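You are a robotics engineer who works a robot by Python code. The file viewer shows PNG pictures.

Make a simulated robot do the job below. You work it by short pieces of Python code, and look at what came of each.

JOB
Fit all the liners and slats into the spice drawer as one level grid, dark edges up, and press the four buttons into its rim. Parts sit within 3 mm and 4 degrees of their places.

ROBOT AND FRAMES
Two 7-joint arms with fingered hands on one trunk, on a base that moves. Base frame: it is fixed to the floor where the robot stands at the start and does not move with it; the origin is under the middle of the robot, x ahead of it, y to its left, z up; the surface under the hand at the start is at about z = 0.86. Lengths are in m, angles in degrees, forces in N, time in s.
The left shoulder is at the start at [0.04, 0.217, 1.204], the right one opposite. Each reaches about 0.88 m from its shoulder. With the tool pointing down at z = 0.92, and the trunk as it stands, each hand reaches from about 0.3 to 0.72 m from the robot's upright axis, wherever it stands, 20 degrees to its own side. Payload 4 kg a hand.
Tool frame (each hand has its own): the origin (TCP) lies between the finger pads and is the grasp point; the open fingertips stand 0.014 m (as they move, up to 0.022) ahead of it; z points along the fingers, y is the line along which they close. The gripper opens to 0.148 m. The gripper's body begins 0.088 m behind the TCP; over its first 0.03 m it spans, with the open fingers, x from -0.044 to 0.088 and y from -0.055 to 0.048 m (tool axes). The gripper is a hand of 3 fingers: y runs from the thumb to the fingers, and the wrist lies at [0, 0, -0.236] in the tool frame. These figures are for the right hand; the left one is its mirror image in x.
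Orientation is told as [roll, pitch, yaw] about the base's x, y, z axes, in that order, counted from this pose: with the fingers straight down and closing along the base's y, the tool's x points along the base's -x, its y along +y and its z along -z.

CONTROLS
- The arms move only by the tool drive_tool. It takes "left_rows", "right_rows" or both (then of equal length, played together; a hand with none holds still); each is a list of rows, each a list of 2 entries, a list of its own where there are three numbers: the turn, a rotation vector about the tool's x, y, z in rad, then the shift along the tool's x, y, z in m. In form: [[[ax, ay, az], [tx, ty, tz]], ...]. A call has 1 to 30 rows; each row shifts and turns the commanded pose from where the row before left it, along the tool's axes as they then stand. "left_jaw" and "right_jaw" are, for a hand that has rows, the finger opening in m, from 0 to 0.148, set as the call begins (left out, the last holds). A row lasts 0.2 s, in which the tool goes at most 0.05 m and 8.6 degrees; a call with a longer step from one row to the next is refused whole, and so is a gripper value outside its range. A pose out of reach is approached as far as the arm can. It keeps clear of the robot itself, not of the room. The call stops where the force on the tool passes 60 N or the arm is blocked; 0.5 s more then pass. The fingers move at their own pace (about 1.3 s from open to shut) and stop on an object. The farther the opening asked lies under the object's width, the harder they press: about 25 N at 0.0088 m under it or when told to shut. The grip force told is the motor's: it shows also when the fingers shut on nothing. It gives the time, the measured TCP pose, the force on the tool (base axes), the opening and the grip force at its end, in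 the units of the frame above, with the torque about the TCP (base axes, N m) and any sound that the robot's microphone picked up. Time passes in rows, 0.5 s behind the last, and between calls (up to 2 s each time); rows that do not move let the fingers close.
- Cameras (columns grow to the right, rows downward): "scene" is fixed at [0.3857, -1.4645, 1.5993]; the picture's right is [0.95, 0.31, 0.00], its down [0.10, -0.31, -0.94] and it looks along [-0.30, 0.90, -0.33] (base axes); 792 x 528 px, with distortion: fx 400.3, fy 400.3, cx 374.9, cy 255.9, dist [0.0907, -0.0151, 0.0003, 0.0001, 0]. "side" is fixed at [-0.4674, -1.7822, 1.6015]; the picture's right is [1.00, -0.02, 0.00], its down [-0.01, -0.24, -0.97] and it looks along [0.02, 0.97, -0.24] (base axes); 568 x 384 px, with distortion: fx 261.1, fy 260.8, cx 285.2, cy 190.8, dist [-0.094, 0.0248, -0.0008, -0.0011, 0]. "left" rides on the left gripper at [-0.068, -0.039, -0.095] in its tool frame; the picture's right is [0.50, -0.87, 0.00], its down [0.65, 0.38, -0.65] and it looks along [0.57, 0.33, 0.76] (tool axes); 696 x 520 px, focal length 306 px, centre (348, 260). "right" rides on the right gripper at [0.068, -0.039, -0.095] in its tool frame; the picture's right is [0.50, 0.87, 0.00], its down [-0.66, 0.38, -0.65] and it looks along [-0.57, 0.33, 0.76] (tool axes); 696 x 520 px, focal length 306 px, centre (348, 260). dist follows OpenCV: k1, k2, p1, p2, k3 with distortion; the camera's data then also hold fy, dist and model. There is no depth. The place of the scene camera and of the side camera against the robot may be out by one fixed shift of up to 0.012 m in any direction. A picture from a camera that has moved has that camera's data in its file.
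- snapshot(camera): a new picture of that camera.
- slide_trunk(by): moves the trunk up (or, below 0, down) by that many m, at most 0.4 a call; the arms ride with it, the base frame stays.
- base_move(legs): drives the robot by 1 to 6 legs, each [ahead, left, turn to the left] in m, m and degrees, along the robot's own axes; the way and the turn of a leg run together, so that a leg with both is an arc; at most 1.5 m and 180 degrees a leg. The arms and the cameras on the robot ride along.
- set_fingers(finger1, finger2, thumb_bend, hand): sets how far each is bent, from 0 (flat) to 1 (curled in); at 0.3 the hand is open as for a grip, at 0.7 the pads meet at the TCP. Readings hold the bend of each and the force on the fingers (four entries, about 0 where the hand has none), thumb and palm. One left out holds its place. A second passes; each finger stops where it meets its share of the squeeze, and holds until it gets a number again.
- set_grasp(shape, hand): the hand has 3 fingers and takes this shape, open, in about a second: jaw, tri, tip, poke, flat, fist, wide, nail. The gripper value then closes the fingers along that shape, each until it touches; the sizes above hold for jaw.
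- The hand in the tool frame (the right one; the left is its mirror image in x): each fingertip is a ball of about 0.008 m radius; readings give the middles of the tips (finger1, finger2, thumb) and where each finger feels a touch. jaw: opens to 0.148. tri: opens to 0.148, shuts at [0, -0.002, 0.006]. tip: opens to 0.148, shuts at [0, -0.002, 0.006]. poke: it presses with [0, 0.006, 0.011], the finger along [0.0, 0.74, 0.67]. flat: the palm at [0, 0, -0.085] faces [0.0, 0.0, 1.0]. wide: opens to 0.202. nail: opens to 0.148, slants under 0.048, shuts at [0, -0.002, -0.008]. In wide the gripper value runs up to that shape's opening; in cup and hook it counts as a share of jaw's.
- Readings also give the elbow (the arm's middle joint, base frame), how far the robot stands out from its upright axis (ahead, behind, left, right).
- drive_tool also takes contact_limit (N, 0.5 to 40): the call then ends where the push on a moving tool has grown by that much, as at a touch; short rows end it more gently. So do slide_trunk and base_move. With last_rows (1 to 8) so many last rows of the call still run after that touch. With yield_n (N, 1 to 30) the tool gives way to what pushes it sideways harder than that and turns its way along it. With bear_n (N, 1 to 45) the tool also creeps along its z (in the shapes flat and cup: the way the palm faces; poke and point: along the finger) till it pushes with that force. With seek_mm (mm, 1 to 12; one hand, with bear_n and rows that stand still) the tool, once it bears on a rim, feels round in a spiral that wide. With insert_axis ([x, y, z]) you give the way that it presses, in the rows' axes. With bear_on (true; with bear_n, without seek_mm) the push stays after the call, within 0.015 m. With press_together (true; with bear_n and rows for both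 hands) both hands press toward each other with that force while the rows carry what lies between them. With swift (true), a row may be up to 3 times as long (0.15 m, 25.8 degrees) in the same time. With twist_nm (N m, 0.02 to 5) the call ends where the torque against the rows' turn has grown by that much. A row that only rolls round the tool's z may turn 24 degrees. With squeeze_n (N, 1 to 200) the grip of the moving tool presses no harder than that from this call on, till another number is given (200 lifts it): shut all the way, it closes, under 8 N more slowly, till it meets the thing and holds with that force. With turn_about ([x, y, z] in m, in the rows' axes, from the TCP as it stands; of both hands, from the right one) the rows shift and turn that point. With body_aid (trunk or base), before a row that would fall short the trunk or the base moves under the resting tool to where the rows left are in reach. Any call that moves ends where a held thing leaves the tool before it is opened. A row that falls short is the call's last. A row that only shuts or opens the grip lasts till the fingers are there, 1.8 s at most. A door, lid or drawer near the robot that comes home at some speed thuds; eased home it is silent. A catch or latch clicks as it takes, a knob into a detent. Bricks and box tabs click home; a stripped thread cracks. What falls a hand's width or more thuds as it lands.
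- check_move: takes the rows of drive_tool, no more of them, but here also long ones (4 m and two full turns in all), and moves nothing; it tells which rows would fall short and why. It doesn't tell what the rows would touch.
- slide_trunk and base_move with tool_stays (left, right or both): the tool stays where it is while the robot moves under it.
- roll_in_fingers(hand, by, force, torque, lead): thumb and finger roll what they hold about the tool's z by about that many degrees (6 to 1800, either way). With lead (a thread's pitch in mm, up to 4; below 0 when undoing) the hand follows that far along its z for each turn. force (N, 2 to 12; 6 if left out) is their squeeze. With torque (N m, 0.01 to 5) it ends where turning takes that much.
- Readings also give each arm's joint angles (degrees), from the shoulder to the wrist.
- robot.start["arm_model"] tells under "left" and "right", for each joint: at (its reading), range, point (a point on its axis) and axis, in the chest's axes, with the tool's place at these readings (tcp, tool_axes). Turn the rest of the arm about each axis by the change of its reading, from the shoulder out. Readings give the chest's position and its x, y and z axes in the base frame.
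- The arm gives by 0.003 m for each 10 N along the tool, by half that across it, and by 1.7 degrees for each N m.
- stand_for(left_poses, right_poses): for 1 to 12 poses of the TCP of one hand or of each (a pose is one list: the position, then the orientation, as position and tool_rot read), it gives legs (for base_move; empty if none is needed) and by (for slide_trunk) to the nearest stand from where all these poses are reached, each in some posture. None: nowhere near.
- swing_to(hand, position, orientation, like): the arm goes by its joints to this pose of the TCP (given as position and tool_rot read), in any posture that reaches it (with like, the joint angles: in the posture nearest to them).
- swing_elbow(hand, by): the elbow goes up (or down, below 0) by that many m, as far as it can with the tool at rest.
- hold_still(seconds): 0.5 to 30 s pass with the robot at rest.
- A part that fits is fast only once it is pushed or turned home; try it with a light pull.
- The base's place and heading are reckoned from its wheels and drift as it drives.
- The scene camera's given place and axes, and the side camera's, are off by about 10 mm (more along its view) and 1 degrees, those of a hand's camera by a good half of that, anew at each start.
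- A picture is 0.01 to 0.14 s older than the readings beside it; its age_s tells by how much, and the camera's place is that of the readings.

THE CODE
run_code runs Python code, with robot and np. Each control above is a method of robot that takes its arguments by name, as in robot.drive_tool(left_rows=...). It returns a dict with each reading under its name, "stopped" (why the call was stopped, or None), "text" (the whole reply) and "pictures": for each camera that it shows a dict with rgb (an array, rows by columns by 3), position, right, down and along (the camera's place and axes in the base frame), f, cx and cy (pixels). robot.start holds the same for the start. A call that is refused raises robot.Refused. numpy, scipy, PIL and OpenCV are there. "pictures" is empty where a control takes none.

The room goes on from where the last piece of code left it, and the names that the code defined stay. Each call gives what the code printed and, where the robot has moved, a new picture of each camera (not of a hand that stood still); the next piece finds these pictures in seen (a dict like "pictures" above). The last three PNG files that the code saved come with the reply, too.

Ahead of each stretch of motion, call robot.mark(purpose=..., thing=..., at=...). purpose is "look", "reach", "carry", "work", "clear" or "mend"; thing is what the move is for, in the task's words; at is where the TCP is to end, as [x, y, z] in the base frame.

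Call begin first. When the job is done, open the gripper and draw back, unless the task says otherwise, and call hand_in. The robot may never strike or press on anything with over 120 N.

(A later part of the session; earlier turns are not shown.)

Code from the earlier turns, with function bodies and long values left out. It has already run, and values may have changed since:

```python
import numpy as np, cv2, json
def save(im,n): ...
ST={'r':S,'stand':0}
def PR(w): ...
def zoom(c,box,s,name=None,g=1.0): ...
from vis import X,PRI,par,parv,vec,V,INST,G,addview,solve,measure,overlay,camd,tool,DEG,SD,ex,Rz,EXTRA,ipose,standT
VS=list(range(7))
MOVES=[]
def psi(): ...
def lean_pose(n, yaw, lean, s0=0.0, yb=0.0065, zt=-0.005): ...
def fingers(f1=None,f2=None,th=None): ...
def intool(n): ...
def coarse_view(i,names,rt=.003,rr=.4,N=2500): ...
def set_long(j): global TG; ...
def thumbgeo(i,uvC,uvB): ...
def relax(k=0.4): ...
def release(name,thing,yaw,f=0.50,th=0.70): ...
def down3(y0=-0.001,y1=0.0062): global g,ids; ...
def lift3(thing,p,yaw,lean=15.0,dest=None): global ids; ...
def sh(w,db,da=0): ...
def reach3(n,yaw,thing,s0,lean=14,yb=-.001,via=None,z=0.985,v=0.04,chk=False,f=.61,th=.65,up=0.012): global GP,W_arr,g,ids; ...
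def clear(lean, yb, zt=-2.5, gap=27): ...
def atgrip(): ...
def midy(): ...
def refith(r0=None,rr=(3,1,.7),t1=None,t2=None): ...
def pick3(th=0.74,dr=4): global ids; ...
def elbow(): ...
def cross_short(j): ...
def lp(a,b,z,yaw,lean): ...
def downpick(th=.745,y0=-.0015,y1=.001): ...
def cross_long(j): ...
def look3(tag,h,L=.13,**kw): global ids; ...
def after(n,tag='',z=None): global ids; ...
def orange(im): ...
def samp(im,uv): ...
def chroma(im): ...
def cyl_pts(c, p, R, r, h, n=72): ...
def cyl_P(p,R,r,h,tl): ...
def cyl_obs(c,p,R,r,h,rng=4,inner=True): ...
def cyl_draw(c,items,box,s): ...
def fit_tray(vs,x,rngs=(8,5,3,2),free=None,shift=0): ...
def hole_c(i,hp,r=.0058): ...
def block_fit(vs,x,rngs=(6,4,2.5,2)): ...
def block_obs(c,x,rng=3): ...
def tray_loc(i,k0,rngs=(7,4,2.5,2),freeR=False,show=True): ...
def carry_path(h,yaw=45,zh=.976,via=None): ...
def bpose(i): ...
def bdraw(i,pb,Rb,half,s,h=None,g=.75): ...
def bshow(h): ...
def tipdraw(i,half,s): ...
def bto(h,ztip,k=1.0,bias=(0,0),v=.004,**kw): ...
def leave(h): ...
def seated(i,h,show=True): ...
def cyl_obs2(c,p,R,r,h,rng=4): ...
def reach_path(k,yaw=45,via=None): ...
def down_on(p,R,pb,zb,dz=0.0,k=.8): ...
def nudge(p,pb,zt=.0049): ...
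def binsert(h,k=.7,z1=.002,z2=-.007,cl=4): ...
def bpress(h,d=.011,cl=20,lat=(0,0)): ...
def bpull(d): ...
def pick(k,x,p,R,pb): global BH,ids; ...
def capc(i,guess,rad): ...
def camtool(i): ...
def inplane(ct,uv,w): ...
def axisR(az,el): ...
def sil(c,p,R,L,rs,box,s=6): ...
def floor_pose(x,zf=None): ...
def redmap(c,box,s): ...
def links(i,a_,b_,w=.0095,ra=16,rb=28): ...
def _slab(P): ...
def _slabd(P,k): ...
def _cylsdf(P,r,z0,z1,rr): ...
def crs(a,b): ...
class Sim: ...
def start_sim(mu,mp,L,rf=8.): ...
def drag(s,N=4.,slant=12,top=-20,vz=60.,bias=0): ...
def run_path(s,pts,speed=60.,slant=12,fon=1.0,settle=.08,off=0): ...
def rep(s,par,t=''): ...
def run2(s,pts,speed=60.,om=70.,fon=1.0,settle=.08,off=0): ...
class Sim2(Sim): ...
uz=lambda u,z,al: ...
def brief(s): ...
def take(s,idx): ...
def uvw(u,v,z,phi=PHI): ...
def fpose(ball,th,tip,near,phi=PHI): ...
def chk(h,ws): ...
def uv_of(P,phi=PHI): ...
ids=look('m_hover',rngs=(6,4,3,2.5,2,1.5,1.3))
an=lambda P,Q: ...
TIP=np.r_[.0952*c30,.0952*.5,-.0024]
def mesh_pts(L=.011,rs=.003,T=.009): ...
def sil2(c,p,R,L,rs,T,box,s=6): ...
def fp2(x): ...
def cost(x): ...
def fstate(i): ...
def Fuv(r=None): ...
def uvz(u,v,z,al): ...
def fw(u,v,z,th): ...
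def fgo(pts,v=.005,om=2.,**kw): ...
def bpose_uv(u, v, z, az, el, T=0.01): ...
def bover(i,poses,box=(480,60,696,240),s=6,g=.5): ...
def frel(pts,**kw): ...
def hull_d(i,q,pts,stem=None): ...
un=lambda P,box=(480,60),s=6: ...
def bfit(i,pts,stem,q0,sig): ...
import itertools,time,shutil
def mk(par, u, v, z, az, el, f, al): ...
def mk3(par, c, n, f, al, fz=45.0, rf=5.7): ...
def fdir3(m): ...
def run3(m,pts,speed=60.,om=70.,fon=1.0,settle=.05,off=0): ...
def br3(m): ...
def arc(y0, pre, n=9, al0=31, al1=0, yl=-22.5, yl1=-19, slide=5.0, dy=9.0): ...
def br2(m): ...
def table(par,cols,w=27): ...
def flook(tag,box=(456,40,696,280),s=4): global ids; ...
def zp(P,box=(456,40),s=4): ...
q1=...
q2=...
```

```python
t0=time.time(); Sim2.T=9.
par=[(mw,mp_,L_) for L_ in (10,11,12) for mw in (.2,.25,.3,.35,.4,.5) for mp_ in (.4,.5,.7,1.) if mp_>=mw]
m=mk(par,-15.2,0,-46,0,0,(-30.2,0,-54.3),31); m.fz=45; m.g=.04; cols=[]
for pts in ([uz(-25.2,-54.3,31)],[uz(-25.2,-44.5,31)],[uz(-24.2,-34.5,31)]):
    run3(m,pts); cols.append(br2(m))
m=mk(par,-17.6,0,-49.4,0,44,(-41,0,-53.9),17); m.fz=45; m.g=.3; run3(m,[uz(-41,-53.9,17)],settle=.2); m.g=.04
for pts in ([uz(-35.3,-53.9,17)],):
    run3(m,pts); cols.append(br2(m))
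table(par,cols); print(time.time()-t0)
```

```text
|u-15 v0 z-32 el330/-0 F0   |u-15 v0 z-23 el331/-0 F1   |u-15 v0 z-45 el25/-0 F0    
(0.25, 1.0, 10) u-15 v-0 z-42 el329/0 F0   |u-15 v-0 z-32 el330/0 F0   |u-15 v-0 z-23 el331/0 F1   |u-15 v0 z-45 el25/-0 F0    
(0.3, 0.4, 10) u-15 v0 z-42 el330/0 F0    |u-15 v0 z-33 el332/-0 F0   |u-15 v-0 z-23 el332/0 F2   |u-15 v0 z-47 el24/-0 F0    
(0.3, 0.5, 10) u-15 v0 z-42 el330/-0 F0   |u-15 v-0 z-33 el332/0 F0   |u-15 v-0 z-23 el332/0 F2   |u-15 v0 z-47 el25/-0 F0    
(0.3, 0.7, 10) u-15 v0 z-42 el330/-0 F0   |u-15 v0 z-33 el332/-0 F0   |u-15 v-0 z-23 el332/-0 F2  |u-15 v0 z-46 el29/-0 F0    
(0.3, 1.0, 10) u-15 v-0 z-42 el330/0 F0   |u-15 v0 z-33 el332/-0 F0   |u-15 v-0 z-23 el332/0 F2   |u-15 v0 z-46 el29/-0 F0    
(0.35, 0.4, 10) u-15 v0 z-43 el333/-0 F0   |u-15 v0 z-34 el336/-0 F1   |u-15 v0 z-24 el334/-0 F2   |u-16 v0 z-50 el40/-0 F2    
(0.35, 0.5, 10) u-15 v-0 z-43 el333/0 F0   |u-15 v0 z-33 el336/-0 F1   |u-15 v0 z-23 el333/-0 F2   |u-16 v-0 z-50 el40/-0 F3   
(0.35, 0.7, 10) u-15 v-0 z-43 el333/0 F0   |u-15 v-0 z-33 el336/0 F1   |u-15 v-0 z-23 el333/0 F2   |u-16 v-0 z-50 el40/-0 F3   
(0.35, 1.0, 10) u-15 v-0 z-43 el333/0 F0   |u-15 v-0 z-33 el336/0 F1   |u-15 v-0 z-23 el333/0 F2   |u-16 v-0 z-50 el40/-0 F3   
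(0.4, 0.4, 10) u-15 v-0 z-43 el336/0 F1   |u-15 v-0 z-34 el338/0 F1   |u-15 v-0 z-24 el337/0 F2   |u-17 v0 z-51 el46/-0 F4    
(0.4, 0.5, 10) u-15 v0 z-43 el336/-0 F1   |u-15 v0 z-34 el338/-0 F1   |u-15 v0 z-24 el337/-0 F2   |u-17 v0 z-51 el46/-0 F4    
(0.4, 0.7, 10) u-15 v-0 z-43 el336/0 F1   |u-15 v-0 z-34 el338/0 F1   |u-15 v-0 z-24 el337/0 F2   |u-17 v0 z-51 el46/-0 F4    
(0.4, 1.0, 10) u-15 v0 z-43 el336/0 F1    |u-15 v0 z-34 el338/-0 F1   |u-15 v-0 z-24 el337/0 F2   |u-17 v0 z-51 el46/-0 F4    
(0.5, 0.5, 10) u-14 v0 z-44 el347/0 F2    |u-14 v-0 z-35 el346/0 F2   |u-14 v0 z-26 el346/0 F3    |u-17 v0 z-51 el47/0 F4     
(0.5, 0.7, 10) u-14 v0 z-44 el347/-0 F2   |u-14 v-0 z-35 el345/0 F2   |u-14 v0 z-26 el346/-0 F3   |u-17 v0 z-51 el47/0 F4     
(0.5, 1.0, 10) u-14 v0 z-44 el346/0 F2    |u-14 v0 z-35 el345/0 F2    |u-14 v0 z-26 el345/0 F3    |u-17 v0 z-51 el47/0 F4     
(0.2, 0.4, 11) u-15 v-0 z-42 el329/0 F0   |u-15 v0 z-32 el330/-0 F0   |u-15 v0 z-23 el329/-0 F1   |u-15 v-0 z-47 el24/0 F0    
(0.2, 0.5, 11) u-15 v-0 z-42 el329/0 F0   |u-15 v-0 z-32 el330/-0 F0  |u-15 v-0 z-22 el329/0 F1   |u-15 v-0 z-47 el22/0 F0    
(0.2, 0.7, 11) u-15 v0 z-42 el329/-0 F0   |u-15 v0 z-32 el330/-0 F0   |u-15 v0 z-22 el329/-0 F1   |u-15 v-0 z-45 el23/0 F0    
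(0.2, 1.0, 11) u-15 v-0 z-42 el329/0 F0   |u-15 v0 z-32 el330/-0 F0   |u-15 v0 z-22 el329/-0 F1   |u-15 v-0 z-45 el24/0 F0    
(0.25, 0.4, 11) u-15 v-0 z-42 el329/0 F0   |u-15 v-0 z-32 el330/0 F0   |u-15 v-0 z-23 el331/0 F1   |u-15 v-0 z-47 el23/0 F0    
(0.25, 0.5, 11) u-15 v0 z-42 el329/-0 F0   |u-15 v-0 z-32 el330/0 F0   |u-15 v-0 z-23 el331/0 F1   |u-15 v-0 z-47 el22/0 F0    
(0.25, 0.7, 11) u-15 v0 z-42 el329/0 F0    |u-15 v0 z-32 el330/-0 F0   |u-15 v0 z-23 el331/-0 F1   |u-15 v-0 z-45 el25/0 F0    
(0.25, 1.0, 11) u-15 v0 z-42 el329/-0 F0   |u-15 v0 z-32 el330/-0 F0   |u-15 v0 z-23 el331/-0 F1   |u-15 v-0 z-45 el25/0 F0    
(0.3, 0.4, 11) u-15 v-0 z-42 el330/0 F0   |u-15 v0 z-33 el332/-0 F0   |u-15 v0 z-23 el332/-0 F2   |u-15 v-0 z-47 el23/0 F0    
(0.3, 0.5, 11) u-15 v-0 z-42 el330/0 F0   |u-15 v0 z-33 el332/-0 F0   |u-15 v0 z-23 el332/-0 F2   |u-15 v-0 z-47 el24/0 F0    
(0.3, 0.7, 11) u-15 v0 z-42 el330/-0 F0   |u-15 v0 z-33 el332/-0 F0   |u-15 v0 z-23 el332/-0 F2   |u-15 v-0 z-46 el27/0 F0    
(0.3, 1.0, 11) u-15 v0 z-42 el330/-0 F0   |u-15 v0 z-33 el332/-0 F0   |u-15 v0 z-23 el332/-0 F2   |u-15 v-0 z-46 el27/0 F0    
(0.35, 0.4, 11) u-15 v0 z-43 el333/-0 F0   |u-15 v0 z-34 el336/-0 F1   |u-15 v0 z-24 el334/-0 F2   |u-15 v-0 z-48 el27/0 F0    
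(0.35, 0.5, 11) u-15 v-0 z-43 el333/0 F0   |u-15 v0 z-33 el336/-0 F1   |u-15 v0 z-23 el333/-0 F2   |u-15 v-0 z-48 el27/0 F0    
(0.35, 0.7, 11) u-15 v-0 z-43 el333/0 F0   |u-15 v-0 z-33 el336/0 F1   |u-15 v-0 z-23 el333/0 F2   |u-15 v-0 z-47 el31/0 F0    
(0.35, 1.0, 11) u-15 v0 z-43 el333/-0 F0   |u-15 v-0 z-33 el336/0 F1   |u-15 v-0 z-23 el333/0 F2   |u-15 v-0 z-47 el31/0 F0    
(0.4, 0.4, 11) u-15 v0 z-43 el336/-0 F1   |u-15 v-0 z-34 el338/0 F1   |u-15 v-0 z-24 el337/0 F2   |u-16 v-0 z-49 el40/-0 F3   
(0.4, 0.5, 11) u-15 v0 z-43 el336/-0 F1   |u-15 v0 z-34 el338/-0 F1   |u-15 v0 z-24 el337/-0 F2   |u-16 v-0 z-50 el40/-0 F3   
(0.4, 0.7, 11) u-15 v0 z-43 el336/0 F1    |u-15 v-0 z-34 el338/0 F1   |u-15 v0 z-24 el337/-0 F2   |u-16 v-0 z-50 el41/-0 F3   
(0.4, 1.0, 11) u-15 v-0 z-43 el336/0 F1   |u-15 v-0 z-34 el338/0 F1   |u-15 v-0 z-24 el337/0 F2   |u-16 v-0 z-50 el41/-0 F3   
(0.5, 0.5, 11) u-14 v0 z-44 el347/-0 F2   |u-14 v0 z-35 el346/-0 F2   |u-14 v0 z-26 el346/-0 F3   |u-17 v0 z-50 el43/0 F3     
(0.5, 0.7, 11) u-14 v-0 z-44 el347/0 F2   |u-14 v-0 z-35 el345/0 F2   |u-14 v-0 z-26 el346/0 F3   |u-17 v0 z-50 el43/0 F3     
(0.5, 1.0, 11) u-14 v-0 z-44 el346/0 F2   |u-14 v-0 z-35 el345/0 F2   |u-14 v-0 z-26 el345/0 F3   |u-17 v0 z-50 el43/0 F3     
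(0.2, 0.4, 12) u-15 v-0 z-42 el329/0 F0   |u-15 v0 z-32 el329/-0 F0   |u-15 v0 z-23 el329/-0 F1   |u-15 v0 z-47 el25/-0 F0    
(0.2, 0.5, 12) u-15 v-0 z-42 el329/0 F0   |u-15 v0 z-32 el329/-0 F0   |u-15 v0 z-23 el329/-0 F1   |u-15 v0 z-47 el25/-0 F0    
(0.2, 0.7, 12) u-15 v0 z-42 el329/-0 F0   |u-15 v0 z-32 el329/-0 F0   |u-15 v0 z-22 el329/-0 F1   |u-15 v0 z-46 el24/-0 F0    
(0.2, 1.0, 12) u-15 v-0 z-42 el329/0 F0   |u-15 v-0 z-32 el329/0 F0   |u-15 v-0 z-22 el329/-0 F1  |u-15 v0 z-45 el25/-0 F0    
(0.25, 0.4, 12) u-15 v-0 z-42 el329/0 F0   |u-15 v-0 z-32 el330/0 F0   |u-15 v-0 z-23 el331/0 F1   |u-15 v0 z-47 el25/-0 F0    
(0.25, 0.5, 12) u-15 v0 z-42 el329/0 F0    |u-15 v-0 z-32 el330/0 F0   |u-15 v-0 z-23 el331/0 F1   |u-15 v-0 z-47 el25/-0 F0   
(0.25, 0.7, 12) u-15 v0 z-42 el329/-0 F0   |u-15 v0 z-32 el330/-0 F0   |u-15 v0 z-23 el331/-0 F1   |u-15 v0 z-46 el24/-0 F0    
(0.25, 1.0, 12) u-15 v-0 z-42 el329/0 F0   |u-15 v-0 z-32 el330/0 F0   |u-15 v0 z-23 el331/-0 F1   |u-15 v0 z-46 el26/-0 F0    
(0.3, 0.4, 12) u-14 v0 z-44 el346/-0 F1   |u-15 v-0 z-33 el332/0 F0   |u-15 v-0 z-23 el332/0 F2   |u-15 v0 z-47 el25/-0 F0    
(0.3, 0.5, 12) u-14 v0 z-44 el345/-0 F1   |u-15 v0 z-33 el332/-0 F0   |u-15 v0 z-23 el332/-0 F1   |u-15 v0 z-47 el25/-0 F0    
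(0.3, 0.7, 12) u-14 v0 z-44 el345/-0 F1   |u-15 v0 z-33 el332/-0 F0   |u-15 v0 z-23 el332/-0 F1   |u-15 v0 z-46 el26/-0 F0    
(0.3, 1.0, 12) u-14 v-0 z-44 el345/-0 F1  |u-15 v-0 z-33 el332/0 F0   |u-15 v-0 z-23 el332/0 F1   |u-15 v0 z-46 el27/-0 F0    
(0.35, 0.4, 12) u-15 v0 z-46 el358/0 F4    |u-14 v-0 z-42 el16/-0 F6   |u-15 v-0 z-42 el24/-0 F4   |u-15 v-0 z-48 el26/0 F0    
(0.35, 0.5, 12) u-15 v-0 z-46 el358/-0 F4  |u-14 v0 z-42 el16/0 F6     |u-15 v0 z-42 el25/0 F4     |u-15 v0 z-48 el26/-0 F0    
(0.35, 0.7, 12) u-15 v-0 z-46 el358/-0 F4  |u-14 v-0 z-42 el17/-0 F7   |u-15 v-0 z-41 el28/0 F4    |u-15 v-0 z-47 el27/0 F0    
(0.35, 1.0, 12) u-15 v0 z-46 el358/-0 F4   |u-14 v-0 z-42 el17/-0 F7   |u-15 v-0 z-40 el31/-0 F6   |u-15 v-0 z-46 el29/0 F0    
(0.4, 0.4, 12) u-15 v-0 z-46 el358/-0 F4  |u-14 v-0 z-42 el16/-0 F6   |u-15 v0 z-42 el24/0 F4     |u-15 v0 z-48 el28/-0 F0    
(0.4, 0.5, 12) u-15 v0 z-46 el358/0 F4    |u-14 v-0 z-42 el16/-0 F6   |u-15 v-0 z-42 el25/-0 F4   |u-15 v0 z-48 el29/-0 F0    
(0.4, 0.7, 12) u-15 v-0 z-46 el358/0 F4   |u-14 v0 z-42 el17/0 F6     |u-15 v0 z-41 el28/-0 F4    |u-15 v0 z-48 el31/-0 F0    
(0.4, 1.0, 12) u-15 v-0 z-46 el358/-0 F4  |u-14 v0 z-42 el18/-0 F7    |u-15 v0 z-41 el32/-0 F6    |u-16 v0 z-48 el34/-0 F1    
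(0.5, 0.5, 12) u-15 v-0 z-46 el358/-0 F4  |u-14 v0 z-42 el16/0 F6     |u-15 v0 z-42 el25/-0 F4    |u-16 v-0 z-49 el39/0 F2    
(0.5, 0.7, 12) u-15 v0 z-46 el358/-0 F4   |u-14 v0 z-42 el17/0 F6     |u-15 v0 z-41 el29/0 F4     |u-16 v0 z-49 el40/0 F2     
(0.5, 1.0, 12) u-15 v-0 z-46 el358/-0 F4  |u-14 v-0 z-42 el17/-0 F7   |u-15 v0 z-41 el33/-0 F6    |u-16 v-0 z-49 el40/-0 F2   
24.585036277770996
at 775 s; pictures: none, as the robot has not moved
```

```python
t0=time.time()
pp=[(.35,.45,12),(.35,.7,12),(.4,.45,12),(.4,.7,12),(.4,1.,12),(.45,.7,12),(.4,.7,13)]
def batch(pp,n): return [q for k in range(n) for q in pp]
def runv(m,paths,per,**kw):
    # paths: one list of (u,v,z,al) for each variant; same length and same al
    for j in range(len(paths[0])):
        Q=np.repeat(np.array([uvz(*P[j])[:3] for P in paths]),per,0); run3v(m,Q,paths[0][j][3],**kw); yield j
def run3v(m,Q,al,speed=60.,om=70.,settle=.05):
    d=Q-m.fc; n=max(1,int(max(np.linalg.norm(d,axis=-1).max()/speed,abs(al-m.al)/om)/4e-4)); f0=m.fc.copy(); a0=m.al
    wf=np.array([np.sin(m.fz*DEG),-np.cos(m.fz*DEG),0])*(al-a0)*DEG/(n*4e-4)
    for k in range(n):
        m.fc=f0+d*(k+1)/n; m.al=a0+(al-a0)*(k+1)/n; m.step(m.fc,fdir3(m),wf=wf)
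    for k in range(int(settle/4e-4)): m.step(m.fc,fdir3(m))
paths=[[(-33,v0,-54.3,22),(-30,v0,-54.3,31),(-25,v1,-54.3,31),(-22,v2,-54.3,31)] for v0,v1,v2 in ((0,0,0),(3,6,8),(5,5,5),(5,8,10),(7,7,7),(7,10,11),(9,9,9),(9,11,12))]
par=batch(pp,len(paths)); m=mk(par,-15.6,0,-47.5,0,28,(-36.5,0,-54),17); m.fz=45; m.g=.04; cols=[]
for j in runv(m,paths,len(pp)): cols.append(br2(m))
table([(paths[k//len(pp)][1][1],paths[k//len(pp)][2][1],paths[k//len(pp)][3][1])+q for k,q in enumerate(par)],cols[1:]); print(time.time()-t0)
```

```text
(0, 0, 0, 0.35, 0.45, 12) u-14 v-0 z-47 el16/-0 F2   |u-14 v-0 z-47 el16/0 F7    |u-14 v0 z-47 el15/0 F10    
(0, 0, 0, 0.35, 0.7, 12) u-14 v0 z-47 el16/0 F2     |u-14 v0 z-47 el16/0 F7     |u-14 v0 z-47 el15/-0 F11   
(0, 0, 0, 0.4, 0.45, 12) u-14 v0 z-47 el17/-0 F2    |u-14 v-0 z-47 el16/-0 F7   |u-14 v-0 z-47 el15/-0 F10  
(0, 0, 0, 0.4, 0.7, 12) u-14 v-0 z-47 el17/-0 F2   |u-14 v-0 z-47 el16/-0 F7   |u-14 v-0 z-47 el15/-0 F11  
(0, 0, 0, 0.4, 1.0, 12) u-14 v-0 z-47 el17/-0 F2   |u-14 v0 z-47 el16/-0 F8    |u-14 v-0 z-47 el15/0 F11   
(0, 0, 0, 0.45, 0.7, 12) u-14 v0 z-47 el17/0 F2     |u-14 v0 z-47 el16/0 F7     |u-14 v0 z-47 el16/0 F11    
(0, 0, 0, 0.4, 0.7, 13) u-15 v-0 z-47 el23/-0 F4   |u-15 v-0 z-47 el23/-0 F10  |u-15 v-0 z-47 el23/-0 F13  
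(3, 6, 8, 0.35, 0.45, 12) u-14 v-0 z-47 el16/0 F2    |u-15 v-0 z-43 el336/1 F1   |u-15 v-1 z-42 el329/6 F3   
(3, 6, 8, 0.35, 0.7, 12) u-14 v-0 z-47 el17/0 F2    |u-14 v0 z-46 el8/2 F6      |u-16 v-1 z-41 el329/6 F2   
(3, 6, 8, 0.4, 0.45, 12) u-14 v-0 z-47 el17/0 F2    |u-15 v0 z-46 el3/3 F5      |u-15 v-1 z-42 el329/6 F2   
(3, 6, 8, 0.4, 0.7, 12) u-14 v-0 z-47 el17/0 F2    |u-14 v0 z-46 el12/2 F7     |u-14 v0 z-46 el360/3 F8    
(3, 6, 8, 0.4, 1.0, 12) u-14 v-0 z-47 el17/0 F2    |u-14 v0 z-47 el14/1 F7     |u-14 v0 z-46 el2/3 F9      
(3, 6, 8, 0.45, 0.7, 12) u-14 v-0 z-47 el17/0 F2    |u-14 v0 z-47 el14/1 F8     |u-14 v0 z-46 el4/3 F9      
(3, 6, 8, 0.4, 0.7, 13) u-15 v-0 z-47 el23/0 F4    |u-15 v0 z-47 el22/1 F10    |u-15 v0 z-47 el20/2 F13    
(5, 5, 5, 0.35, 0.45, 12) u-14 v0 z-47 el16/0 F2     |u-14 v0 z-47 el14/1 F7     |u-14 v0 z-47 el14/1 F10    
(5, 5, 5, 0.35, 0.7, 12) u-14 v0 z-47 el16/0 F2     |u-14 v0 z-47 el15/1 F7     |u-14 v0 z-47 el14/1 F10    
(5, 5, 5, 0.4, 0.45, 12) u-14 v0 z-47 el16/0 F2     |u-14 v0 z-47 el14/1 F7     |u-14 v0 z-47 el14/1 F10    
(5, 5, 5, 0.4, 0.7, 12) u-14 v0 z-47 el15/1 F2     |u-14 v0 z-47 el14/1 F7     |u-14 v0 z-47 el13/1 F10    
(5, 5, 5, 0.4, 1.0, 12) u-14 v-0 z-46 el16/0 F2    |u-14 v-0 z-46 el14/1 F8    |u-14 v0 z-47 el13/1 F11    
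(5, 5, 5, 0.45, 0.7, 12) u-14 v0 z-47 el14/1 F2     |u-14 v0 z-47 el13/1 F7     |u-14 v0 z-47 el13/1 F10    
(5, 5, 5, 0.4, 0.7, 13) u-15 v0 z-47 el21/1 F4     |u-15 v0 z-47 el20/2 F9     |u-15 v0 z-47 el19/2 F12    
(5, 8, 10, 0.35, 0.45, 12) u-14 v0 z-47 el16/0 F2     |u-16 v-1 z-43 el328/5 F1   |u-16 v-1 z-42 el329/9 F2   
(5, 8, 10, 0.35, 0.7, 12) u-14 v0 z-47 el16/0 F2     |u-15 v0 z-46 el2/3 F5      |u-16 v-1 z-41 el329/9 F1   
(5, 8, 10, 0.4, 0.45, 12) u-14 v0 z-47 el16/0 F2     |u-15 v-0 z-44 el339/0 F1   |u-15 v-1 z-42 el329/7 F3   
(5, 8, 10, 0.4, 0.7, 12) u-14 v0 z-47 el15/1 F2     |u-15 v0 z-46 el5/3 F6      |u-16 v-1 z-41 el329/8 F1   
(5, 8, 10, 0.4, 1.0, 12) u-14 v-0 z-46 el16/0 F2    |u-14 v0 z-46 el11/2 F7     |u-14 v0 z-45 el351/3 F6    
(5, 8, 10, 0.45, 0.7, 12) u-14 v0 z-47 el14/1 F2     |u-15 v0 z-46 el5/3 F6      |u-15 v1 z-46 el359/4 F8    
(5, 8, 10, 0.4, 0.7, 13) u-15 v0 z-47 el21/1 F4     |u-15 v0 z-47 el18/2 F9     |u-15 v1 z-46 el7/5 F10     
(7, 7, 7, 0.35, 0.45, 12) u-14 v-0 z-47 el16/0 F2    |u-14 v0 z-47 el14/1 F7     |u-14 v0 z-47 el12/1 F10    
(7, 7, 7, 0.35, 0.7, 12) u-14 v-0 z-46 el17/0 F2    |u-14 v0 z-47 el14/1 F7     |u-14 v0 z-47 el13/1 F10    
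(7, 7, 7, 0.4, 0.45, 12) u-15 v-0 z-47 el19/2 F3    |u-14 v0 z-47 el14/1 F7     |u-14 v0 z-47 el14/1 F10    
(7, 7, 7, 0.4, 0.7, 12) u-14 v0 z-46 el16/0 F2     |u-14 v0 z-46 el13/1 F7     |u-14 v0 z-46 el12/1 F10    
(7, 7, 7, 0.4, 1.0, 12) u-14 v0 z-46 el13/1 F2     |u-14 v0 z-46 el10/2 F7     |u-14 v0 z-46 el8/2 F10     
(7, 7, 7, 0.45, 0.7, 12) u-15 v-0 z-47 el19/6 F3    |u-15 v-0 z-47 el18/7 F8    |u-15 v-0 z-47 el17/7 F11   
(7, 7, 7, 0.4, 0.7, 13) u-15 v0 z-47 el18/2 F3     |u-15 v0 z-47 el17/2 F8     |u-15 v0 z-47 el17/3 F11    
(7, 10, 11, 0.35, 0.45, 12) u-14 v-0 z-47 el16/0 F2    |u-16 v-1 z-43 el328/6 F0   |u-16 v-1 z-42 el329/11 F2  
(7, 10, 11, 0.35, 0.7, 12) u-14 v-0 z-46 el17/0 F2    |u-15 v0 z-46 el1/3 F5      |u-16 v-1 z-41 el328/9 F1   
(7, 10, 11, 0.4, 0.45, 12) u-15 v-0 z-47 el19/2 F3    |u-15 v-0 z-43 el333/3 F0   |u-16 v-1 z-43 el329/9 F2   
(7, 10, 11, 0.4, 0.7, 12) u-14 v0 z-46 el16/0 F2     |u-14 v0 z-46 el5/3 F5      |u-15 v-1 z-42 el331/5 F1   
(7, 10, 11, 0.4, 1.0, 12) u-14 v0 z-46 el13/1 F2     |u-15 v0 z-46 el4/3 F5      |u-16 v-1 z-41 el326/10 F1  
(7, 10, 11, 0.45, 0.7, 12) u-15 v-0 z-47 el19/6 F3    |u-16 v-0 z-46 el11/8 F6    |u-16 v0 z-46 el2/11 F8     
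(7, 10, 11, 0.4, 0.7, 13) u-15 v0 z-47 el18/2 F3     |u-15 v1 z-46 el10/4 F7     |u-15 v1 z-46 el360/6 F8    
(9, 9, 9, 0.35, 0.45, 12) u-15 v-1 z-47 el23/3 F3    |u-15 v-1 z-47 el22/4 F8    |u-15 v-1 z-47 el22/4 F11   
(9, 9, 9, 0.35, 0.7, 12) u-15 v-1 z-47 el22/5 F3    |u-15 v-1 z-47 el21/6 F8    |u-15 v-1 z-47 el21/6 F11   
(9, 9, 9, 0.4, 0.45, 12) u-15 v-1 z-47 el23/4 F3    |u-15 v-0 z-47 el22/4 F8    |u-15 v-0 z-47 el22/4 F11   
(9, 9, 9, 0.4, 0.7, 12) u-15 v-1 z-47 el22/6 F3    |u-15 v-0 z-47 el21/6 F8    |u-15 v-0 z-47 el20/7 F11   
(9, 9, 9, 0.4, 1.0, 12) u-16 v-1 z-47 el21/8 F3    |u-15 v-1 z-47 el19/8 F8    |u-15 v-0 z-47 el19/9 F11   
(9, 9, 9, 0.45, 0.7, 12) u-15 v-0 z-47 el21/7 F3    |u-15 v-0 z-47 el20/8 F8    |u-15 v-0 z-47 el20/8 F11   
(9, 9, 9, 0.4, 0.7, 13) u-15 v-0 z-47 el22/4 F3    |u-15 v0 z-47 el21/4 F8     |u-15 v0 z-47 el21/5 F12    
(9, 11, 12, 0.35, 0.45, 12) u-15 v-1 z-47 el23/3 F3    |u-15 v-0 z-47 el22/4 F7    |u-15 v-1 z-47 el24/3 F8    
(9, 11, 12, 0.35, 0.7, 12) u-15 v-1 z-47 el22/5 F3    |u-15 v-0 z-47 el20/6 F7    |u-17 v-1 z-43 el339/20 F0  
(9, 11, 12, 0.4, 0.45, 12) u-15 v-1 z-47 el23/4 F3    |u-15 v-0 z-47 el22/5 F7    |u-15 v-1 z-47 el24/3 F8    
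(9, 11, 12, 0.4, 0.7, 12) u-15 v-1 z-47 el22/6 F3    |u-15 v-0 z-47 el20/7 F8    |u-16 v-0 z-46 el2/15 F7    
(9, 11, 12, 0.4, 1.0, 12) u-16 v-1 z-47 el21/8 F3    |u-16 v-0 z-47 el17/10 F7   |u-18 v-1 z-42 el331/29 F0  
(9, 11, 12, 0.45, 0.7, 12) u-15 v-0 z-47 el21/7 F3    |u-15 v-0 z-47 el19/8 F8    |u-17 v-0 z-46 el3/17 F7    
(9, 11, 12, 0.4, 0.7, 13) u-15 v-0 z-47 el22/4 F3    |u-15 v0 z-47 el21/5 F8     |u-15 v0 z-47 el20/5 F11    
15.366098642349243
at 775 s; pictures: none, as the robot has not moved
```

```python
t0=time.time()
pp=[(.35,.45,12),(.35,.7,12),(.4,.45,12),(.4,.7,12),(.4,1.,12),(.45,.7,12),(.45,1.,12),(.4,.7,13),(.5,.7,12)]
paths=[[(-33,s_*2,-54.3,24),(-29,s_*4,-54.3,31),(-26,s_*A_,-54.3,31),(-24,-s_*A_,-54.3,31),(-23,s_*A_,-54.3,31),(-22,0,-54.3,31),(-20,0,-54.3,31),(-20,0,-46,31),(-20,0,-30,31)] for s_,A_ in ((1,7),(1,9))]
par=batch(pp,len(paths)); m=mk(par,-15.6,0,-47.5,0,28,(-36.5,0,-54),17); m.fz=45; m.g=.04; cols=[]
for j in runv(m,paths,len(pp)): cols.append(br2(m))
table(par,cols[2:],25); print(time.time()-t0)
```

```text
(0.35, 0.45, 12) u-15 v-0 z-44 el335/3 F0 |u-15 v-1 z-42 el332/4 F2 |u-15 v-1 z-41 el329/6 F1 |u-15 v-1 z-40 el329/6 F2 |u-15 v-1 z-40 el329/6 F4 |u-15 v-1 z-33 el329/5 F5 |u-15 v-1 z-17 el329/5 F5 
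(0.35, 0.7, 12) u-14 v0 z-46 el4/2 F4    |u-15 v-0 z-43 el332/1 F2 |u-15 v-0 z-42 el331/2 F3 |u-15 v-1 z-41 el329/5 F3 |u-15 v-1 z-41 el329/6 F5 |u-15 v-1 z-34 el329/6 F6 |u-15 v-1 z-18 el329/6 F6 
(0.4, 0.45, 12) u-14 v-0 z-44 el341/0 F0 |u-15 v-1 z-43 el333/3 F3 |u-15 v-1 z-43 el333/4 F3 |u-15 v-1 z-43 el333/3 F5 |u-15 v-1 z-43 el332/4 F7 |u-14 v-0 z-37 el338/1 F8 |u-14 v-0 z-22 el341/-0 F8
(0.4, 0.7, 12) u-15 v0 z-46 el3/3 F4    |u-15 v-0 z-43 el330/-1 F2|u-15 v0 z-42 el334/0 F3  |u-15 v-0 z-42 el333/-0 F5|u-15 v-0 z-42 el331/0 F7 |u-15 v-1 z-36 el335/2 F7 |u-15 v-1 z-20 el334/3 F7 
(0.4, 1.0, 12) u-14 v0 z-46 el8/2 F5    |u-15 v-1 z-43 el335/1 F4 |u-15 v-0 z-43 el335/5 F4 |u-15 v-1 z-43 el333/3 F6 |u-15 v-1 z-43 el332/3 F8 |u-15 v-1 z-37 el335/3 F9 |u-14 v-0 z-22 el340/1 F9 
(0.45, 0.7, 12) u-15 v0 z-46 el1/3 F4    |u-15 v-0 z-43 el334/1 F2 |u-15 v-0 z-43 el334/1 F4 |u-15 v-0 z-43 el334/1 F5 |u-15 v-0 z-43 el333/1 F7 |u-14 v-0 z-38 el342/0 F9 |u-14 v-0 z-30 el18/-0 F12
(0.45, 1.0, 12) u-14 v0 z-46 el9/2 F6    |u-15 v-1 z-44 el341/-0 F4|u-15 v-0 z-43 el335/5 F4 |u-15 v-1 z-43 el334/3 F6 |u-15 v-1 z-43 el333/3 F8 |u-14 v-0 z-38 el338/1 F9 |u-14 v-0 z-27 el11/-1 F12
(0.4, 0.7, 13) u-15 v0 z-47 el17/3 F8   |u-15 v-1 z-42 el329/3 F2 |u-15 v-0 z-42 el331/2 F2 |u-15 v-1 z-42 el330/2 F4 |u-15 v-1 z-42 el329/3 F6 |u-15 v-0 z-35 el331/2 F7 |u-15 v-0 z-19 el332/1 F7 
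(0.5, 0.7, 12) u-15 v0 z-46 el6/3 F5    |u-14 v-0 z-44 el344/-1 F3|u-15 v0 z-43 el336/-0 F4 |u-15 v-0 z-43 el335/-1 F5|u-15 v-0 z-43 el334/-0 F7|u-14 v-0 z-40 el351/-1 F10|u-14 v-0 z-34 el20/-0 F10
(0.35, 0.45, 12) u-15 v-0 z-44 el337/3 F0 |u-15 v1 z-42 el329/-4 F0 |u-15 v-0 z-39 el329/2 F0 |u-15 v-1 z-39 el329/6 F1 |u-15 v-1 z-38 el329/6 F3 |u-15 v-1 z-31 el329/6 F4 |u-15 v-1 z-15 el329/6 F4 
(0.35, 0.7, 12) u-15 v-0 z-43 el336/4 F0 |u-16 v-1 z-43 el335/1 F4 |u-16 v-1 z-41 el329/9 F1 |u-16 v-2 z-40 el329/6 F4 |u-16 v-2 z-40 el329/6 F6 |u-15 v-1 z-33 el329/6 F6 |u-15 v-1 z-17 el329/6 F6 
(0.4, 0.45, 12) u-15 v-0 z-44 el336/3 F0 |u-15 v-0 z-42 el331/1 F2 |u-15 v-0 z-40 el329/1 F0 |u-15 v-1 z-39 el329/6 F2 |u-15 v-1 z-39 el329/6 F4 |u-15 v-1 z-32 el329/6 F4 |u-15 v-1 z-16 el329/6 F4 
(0.4, 0.7, 12) u-15 v-0 z-43 el332/2 F0 |u-15 v-1 z-43 el334/2 F4 |u-16 v-1 z-43 el330/9 F2 |u-16 v-2 z-42 el329/6 F6 |u-16 v-2 z-42 el329/6 F8 |u-15 v-1 z-35 el329/6 F8 |u-15 v-1 z-19 el329/6 F8 
(0.4, 1.0, 12) u-15 v0 z-46 el358/3 F3  |u-17 v-1 z-44 el336/-7 F5|u-17 v-0 z-44 el332/14 F4|u-17 v-3 z-43 el329/6 F7 |u-17 v-3 z-43 el329/6 F9 |u-16 v-2 z-36 el329/6 F10|u-16 v-2 z-20 el329/6 F9 
(0.45, 0.7, 12) u-15 v-0 z-43 el333/3 F0 |u-15 v-1 z-43 el335/1 F4 |u-15 v-1 z-43 el334/6 F3 |u-15 v-1 z-43 el331/5 F5 |u-15 v-1 z-43 el331/5 F7 |u-15 v-1 z-37 el336/2 F8 |u-14 v-0 z-27 el9/-1 F12 
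(0.45, 1.0, 12) u-15 v0 z-46 el0/3 F4    |u-17 v-1 z-44 el335/-7 F5|u-17 v-0 z-44 el334/12 F5|u-15 v-1 z-42 el332/4 F5 |u-15 v-1 z-42 el331/4 F7 |u-15 v-1 z-37 el336/2 F8 |u-14 v-0 z-26 el3/-2 F12 
(0.4, 0.7, 13) u-15 v1 z-46 el4/5 F5    |u-16 v-0 z-43 el330/-1 F2|u-16 v0 z-42 el332/2 F4  |u-15 v-1 z-41 el330/3 F4 |u-15 v-1 z-41 el329/3 F6 |u-15 v-1 z-34 el329/3 F6 |u-15 v-1 z-18 el329/3 F6 
(0.5, 0.7, 12) u-15 v-0 z-44 el339/4 F0 |u-15 v-1 z-43 el335/1 F4 |u-15 v-1 z-43 el334/5 F3 |u-15 v-1 z-43 el332/4 F5 |u-15 v-1 z-43 el332/4 F7 |u-14 v-0 z-38 el339/1 F9 |u-14 v-0 z-28 el17/-0 F12
18.601265907287598
at 775 s; pictures: none, as the robot has not moved
```

```python
pts=[(-31,1,-53.8,36),(-28,3,-53.8,39),(-25.5,9,-53.8,40),(-23.5,-5,-53.8,40)]
chk('right',[fw(*q) for q in pts])
fgo(pts,v=.010,om=7,contact_limit=10)
b=flook('rub1')
```

```text
1 | every row is in reach
t=777.0 right cmd [ 0.0999 -0.1033  0.9411] [-15.24 -28.23 -28.33] err [-1.8  1.5 -1.5  0.1  0.1  0.1] F [-0.8  2.2 -0.2] T [ 0.16  0.05 -0.06] w 0.1763 g 0.2 q [  96   40 -117  121 -162  132  169]
   ['stops so far: 1, the hardest at 65 N']
  tips [[83.5, 48.6, -4.3], [-81.7, 48.5, -2.2], [0.7, -94.8, -3.2]] ff [2.4, 0.1, 0.1, 0.0, 0.0, 0.0] w 0.1763 g 0.2 [('right_touch', [[0.0793, 0.0461, 0.0008], None, None])]
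view 528 right n 1146 med 0.38 >1px 0.15 dt [ 0.1 -0.2  0.9] dr [-0.01 -0.13 -0.07] 
view 529 left n 1159 med 0.16 >1px 0.02 dt [0.7 0.  0. ] dr [ 0.09  0.04 -0.11] 
  right at [ 0.0997 -0.1026  0.9417] [-15.19 -28.16 -28.37] moved est by [-0.2  0.7  0.6] [ 0.05  0.07 -0.04]
  left at [-0.1691  0.3614  1.1298] [145.92  -0.23  -0.14] moved est by [-0.1  0.5 -0.1] [-0.   -0.02  0.01]
ball uvz [-24.2  -4.7 -53.1] ab [ 47.3 -49.6] dip [ 39.2 -41.7] pip [ 34.6 -37.3] z 2.8 slant 25.6 theta 40.0 F uvz [-2.1  1.  -0.2]
at 777 s; pictures: scene, right, side, a.png
```

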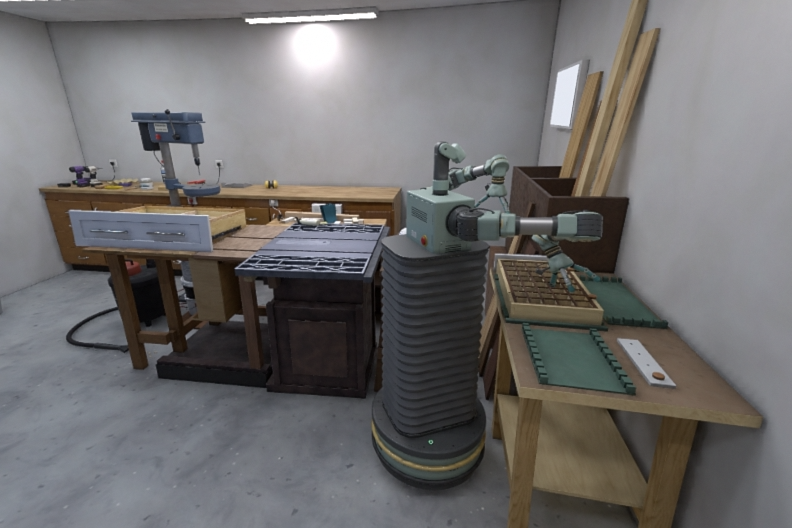

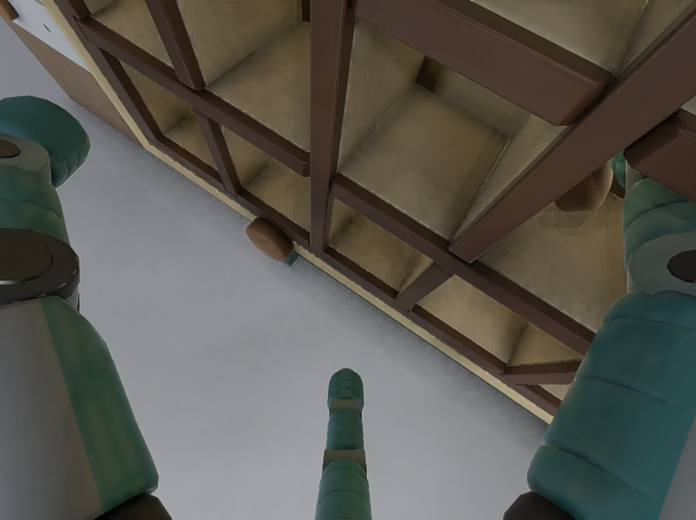

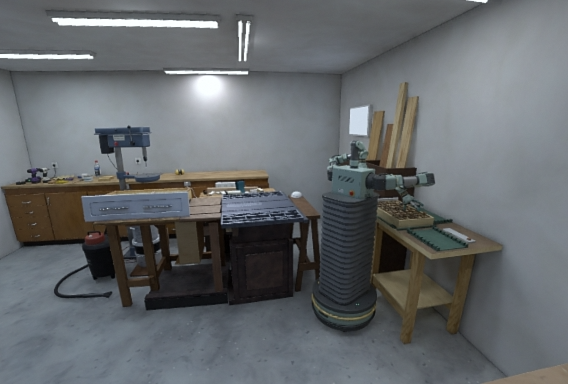

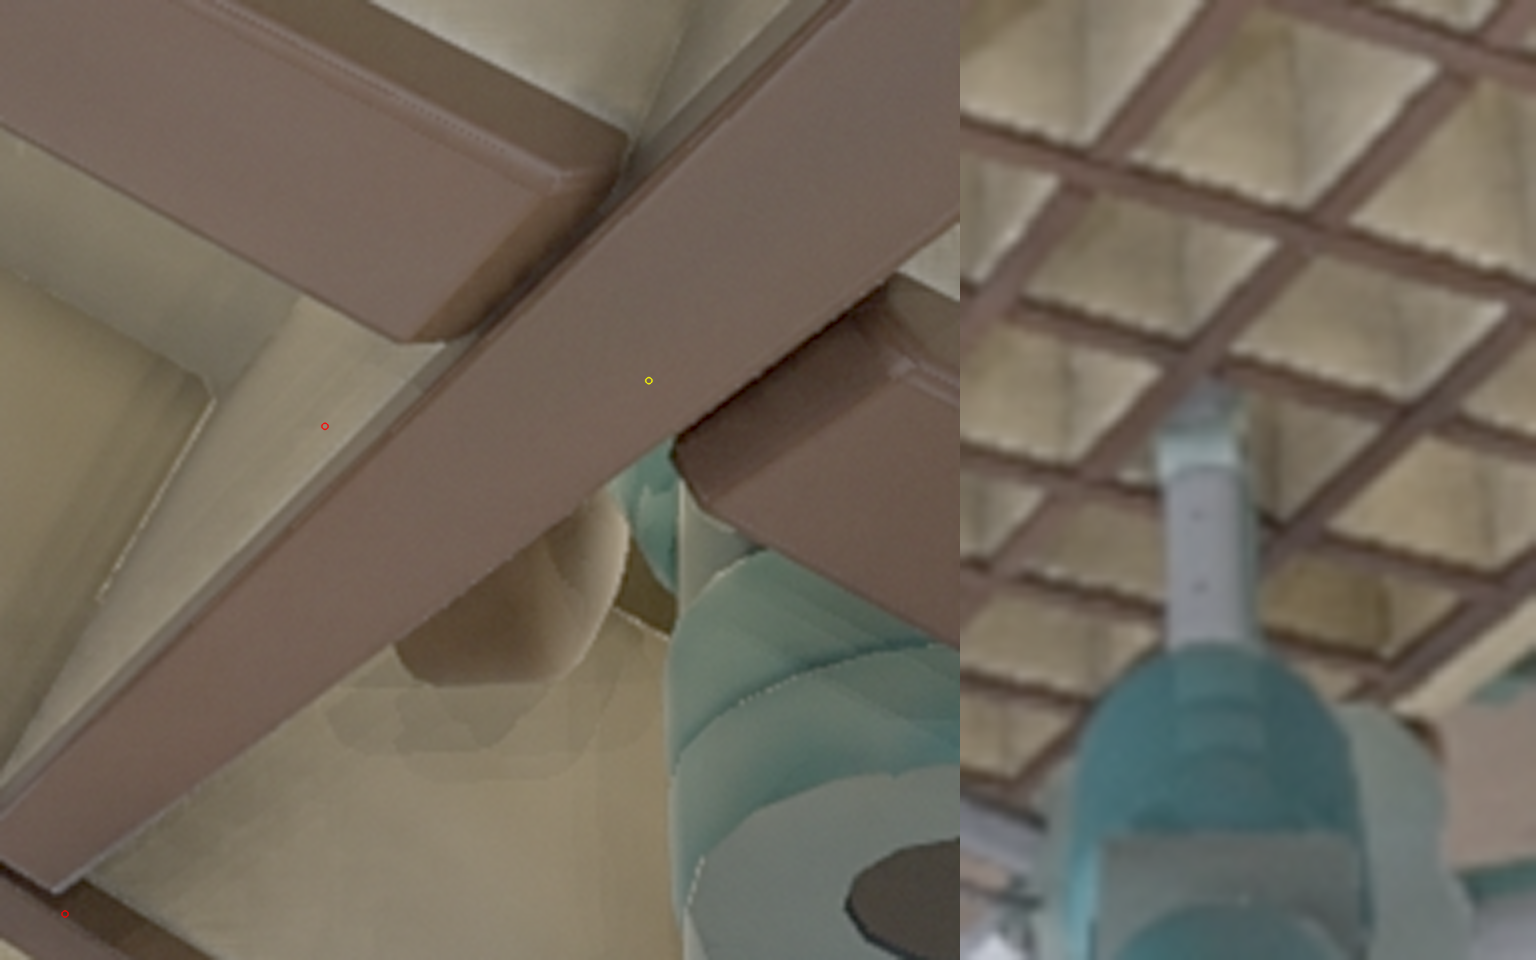

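```python
pts_=zp([(398,648),(415,675),(445,685),(500,684),(555,680),(590,640),(615,585),(628,530),(612,492)])
for q0 in ((-15,0,-44,0,-20),(-15,0,-46,0,0)): q=bfit(ids[0],pts_,None,q0,np.array([1,1,2,8,15]))
for el in (5,0,-5,-10,-15,-20,-25):
    print(el,hull_d(ids[0],(-14*np.sqrt(1+np.sin(el*DEG)**2)-(1 if abs(el)<12 else 0),0,-60+14*np.cos(el*DEG)+10*np.sin(max(0,-el)*DEG),0,el),pts_).round(1))
save(bover(ids[0],[q],box=(520,100,696,240),s=6),'a.png')
```

```text
528 u,v,z,az,el [-11.1  -0.6 -44.1  -9.6 -22.5] res [-0.65  0.95  0.9  -0.45 -1.05  1.   -0.55 -2.1   2.2 ] sd [0.3 0.8 0.9 0.8 1.3]
528 u,v,z,az,el [-12.    0.1 -45.7   2.5  -2.5] res [ 0.2   0.25 -0.1  -0.45 -0.05  1.65 -0.9  -2.4   2.25] sd [0.3 0.8 0.9 1.1 0.6]
5 [-4.8 -4.  -1.   0.2  2.   9.3 10.6 11.7 17.8]
0 [-8.6 -6.9 -2.6 -0.3  0.8  9.9  9.5  9.2 14.6]
-5 [-12.2  -9.6  -3.8   0.9   1.4  11.    8.3   6.6  11.4]
-10 [-16.7 -13.6  -6.9   2.1   2.   11.2   9.    6.    9.9]
-15 [-17.9 -14.5  -7.5   2.7   1.9  10.7   8.    4.3   7.9]
-20 [-19.5 -16.8 -10.2   2.9   2.3  10.6  14.1  10.2  13.1]
-25 [-19.3 -17.6 -11.7   0.5   2.7  10.5  20.1  16.3  18.7]
at 777 s; pictures: a.png
```

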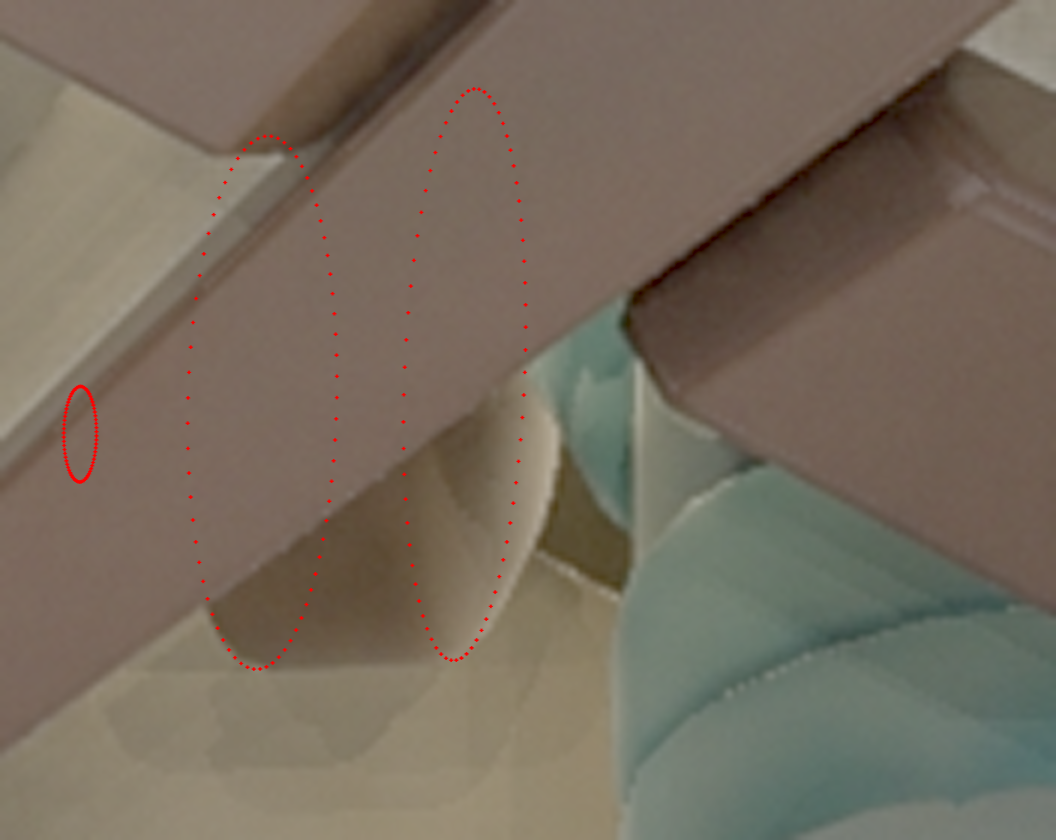

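```python
ims=[zoom(camd(i),(520,90,680,240),4,g=.5) for i in (512,514,516,528)]
save(np.vstack([np.hstack(ims[:2]),np.hstack(ims[2:])]),'a.png')
print([(i,[x for x in V[i].values() if isinstance(x,str)]) for i in range(440,504) if i in V and 'right' in [x for x in V[i].values() if isinstance(x,str)]])
```

```text
[(440, ['right', 'r8 lifted']), (442, ['right', 'r8 over place']), (444, ['right', 's8_h3']), (446, ['right', 's8_in']), (448, ['right', 's8_half']), (450, ['right', 's8_low']), (452, ['right', 's8_low2']), (454, ['right', '']), (456, ['right', 'b0_hover']), (458, ['right', 'b0_down']), (460, ['right', 'b0_grip']), (462, ['right', 'b0_lift']), (464, ['right', 'b0_over']), (466, ['right', 'b0_near']), (468, ['right', 'b0_in']), (470, ['right', 'b0_press']), (472, ['right', 'b0_pull']), (474, ['right', 'left_0']), (476, ['right', 'b1_hover']), (478, ['right', 'b1_down']), (480, ['right', 'b1_down2']), (482, ['right', 'b1_grip']), (484, ['right', 'b1_over']), (486, ['right', 'b1_near']), (488, ['right', 'b1_in']), (490, ['right', 'left_1']), (492, ['right', 'b2_hover']), (494, ['right', 'b2_down']), (496, ['right', 'b2_down2']), (498, ['right', 'b2_grip']), (500, ['right', 'b2_over']), (502, ['right', 'lost1'])]
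at 777 s; pictures: a.png
```

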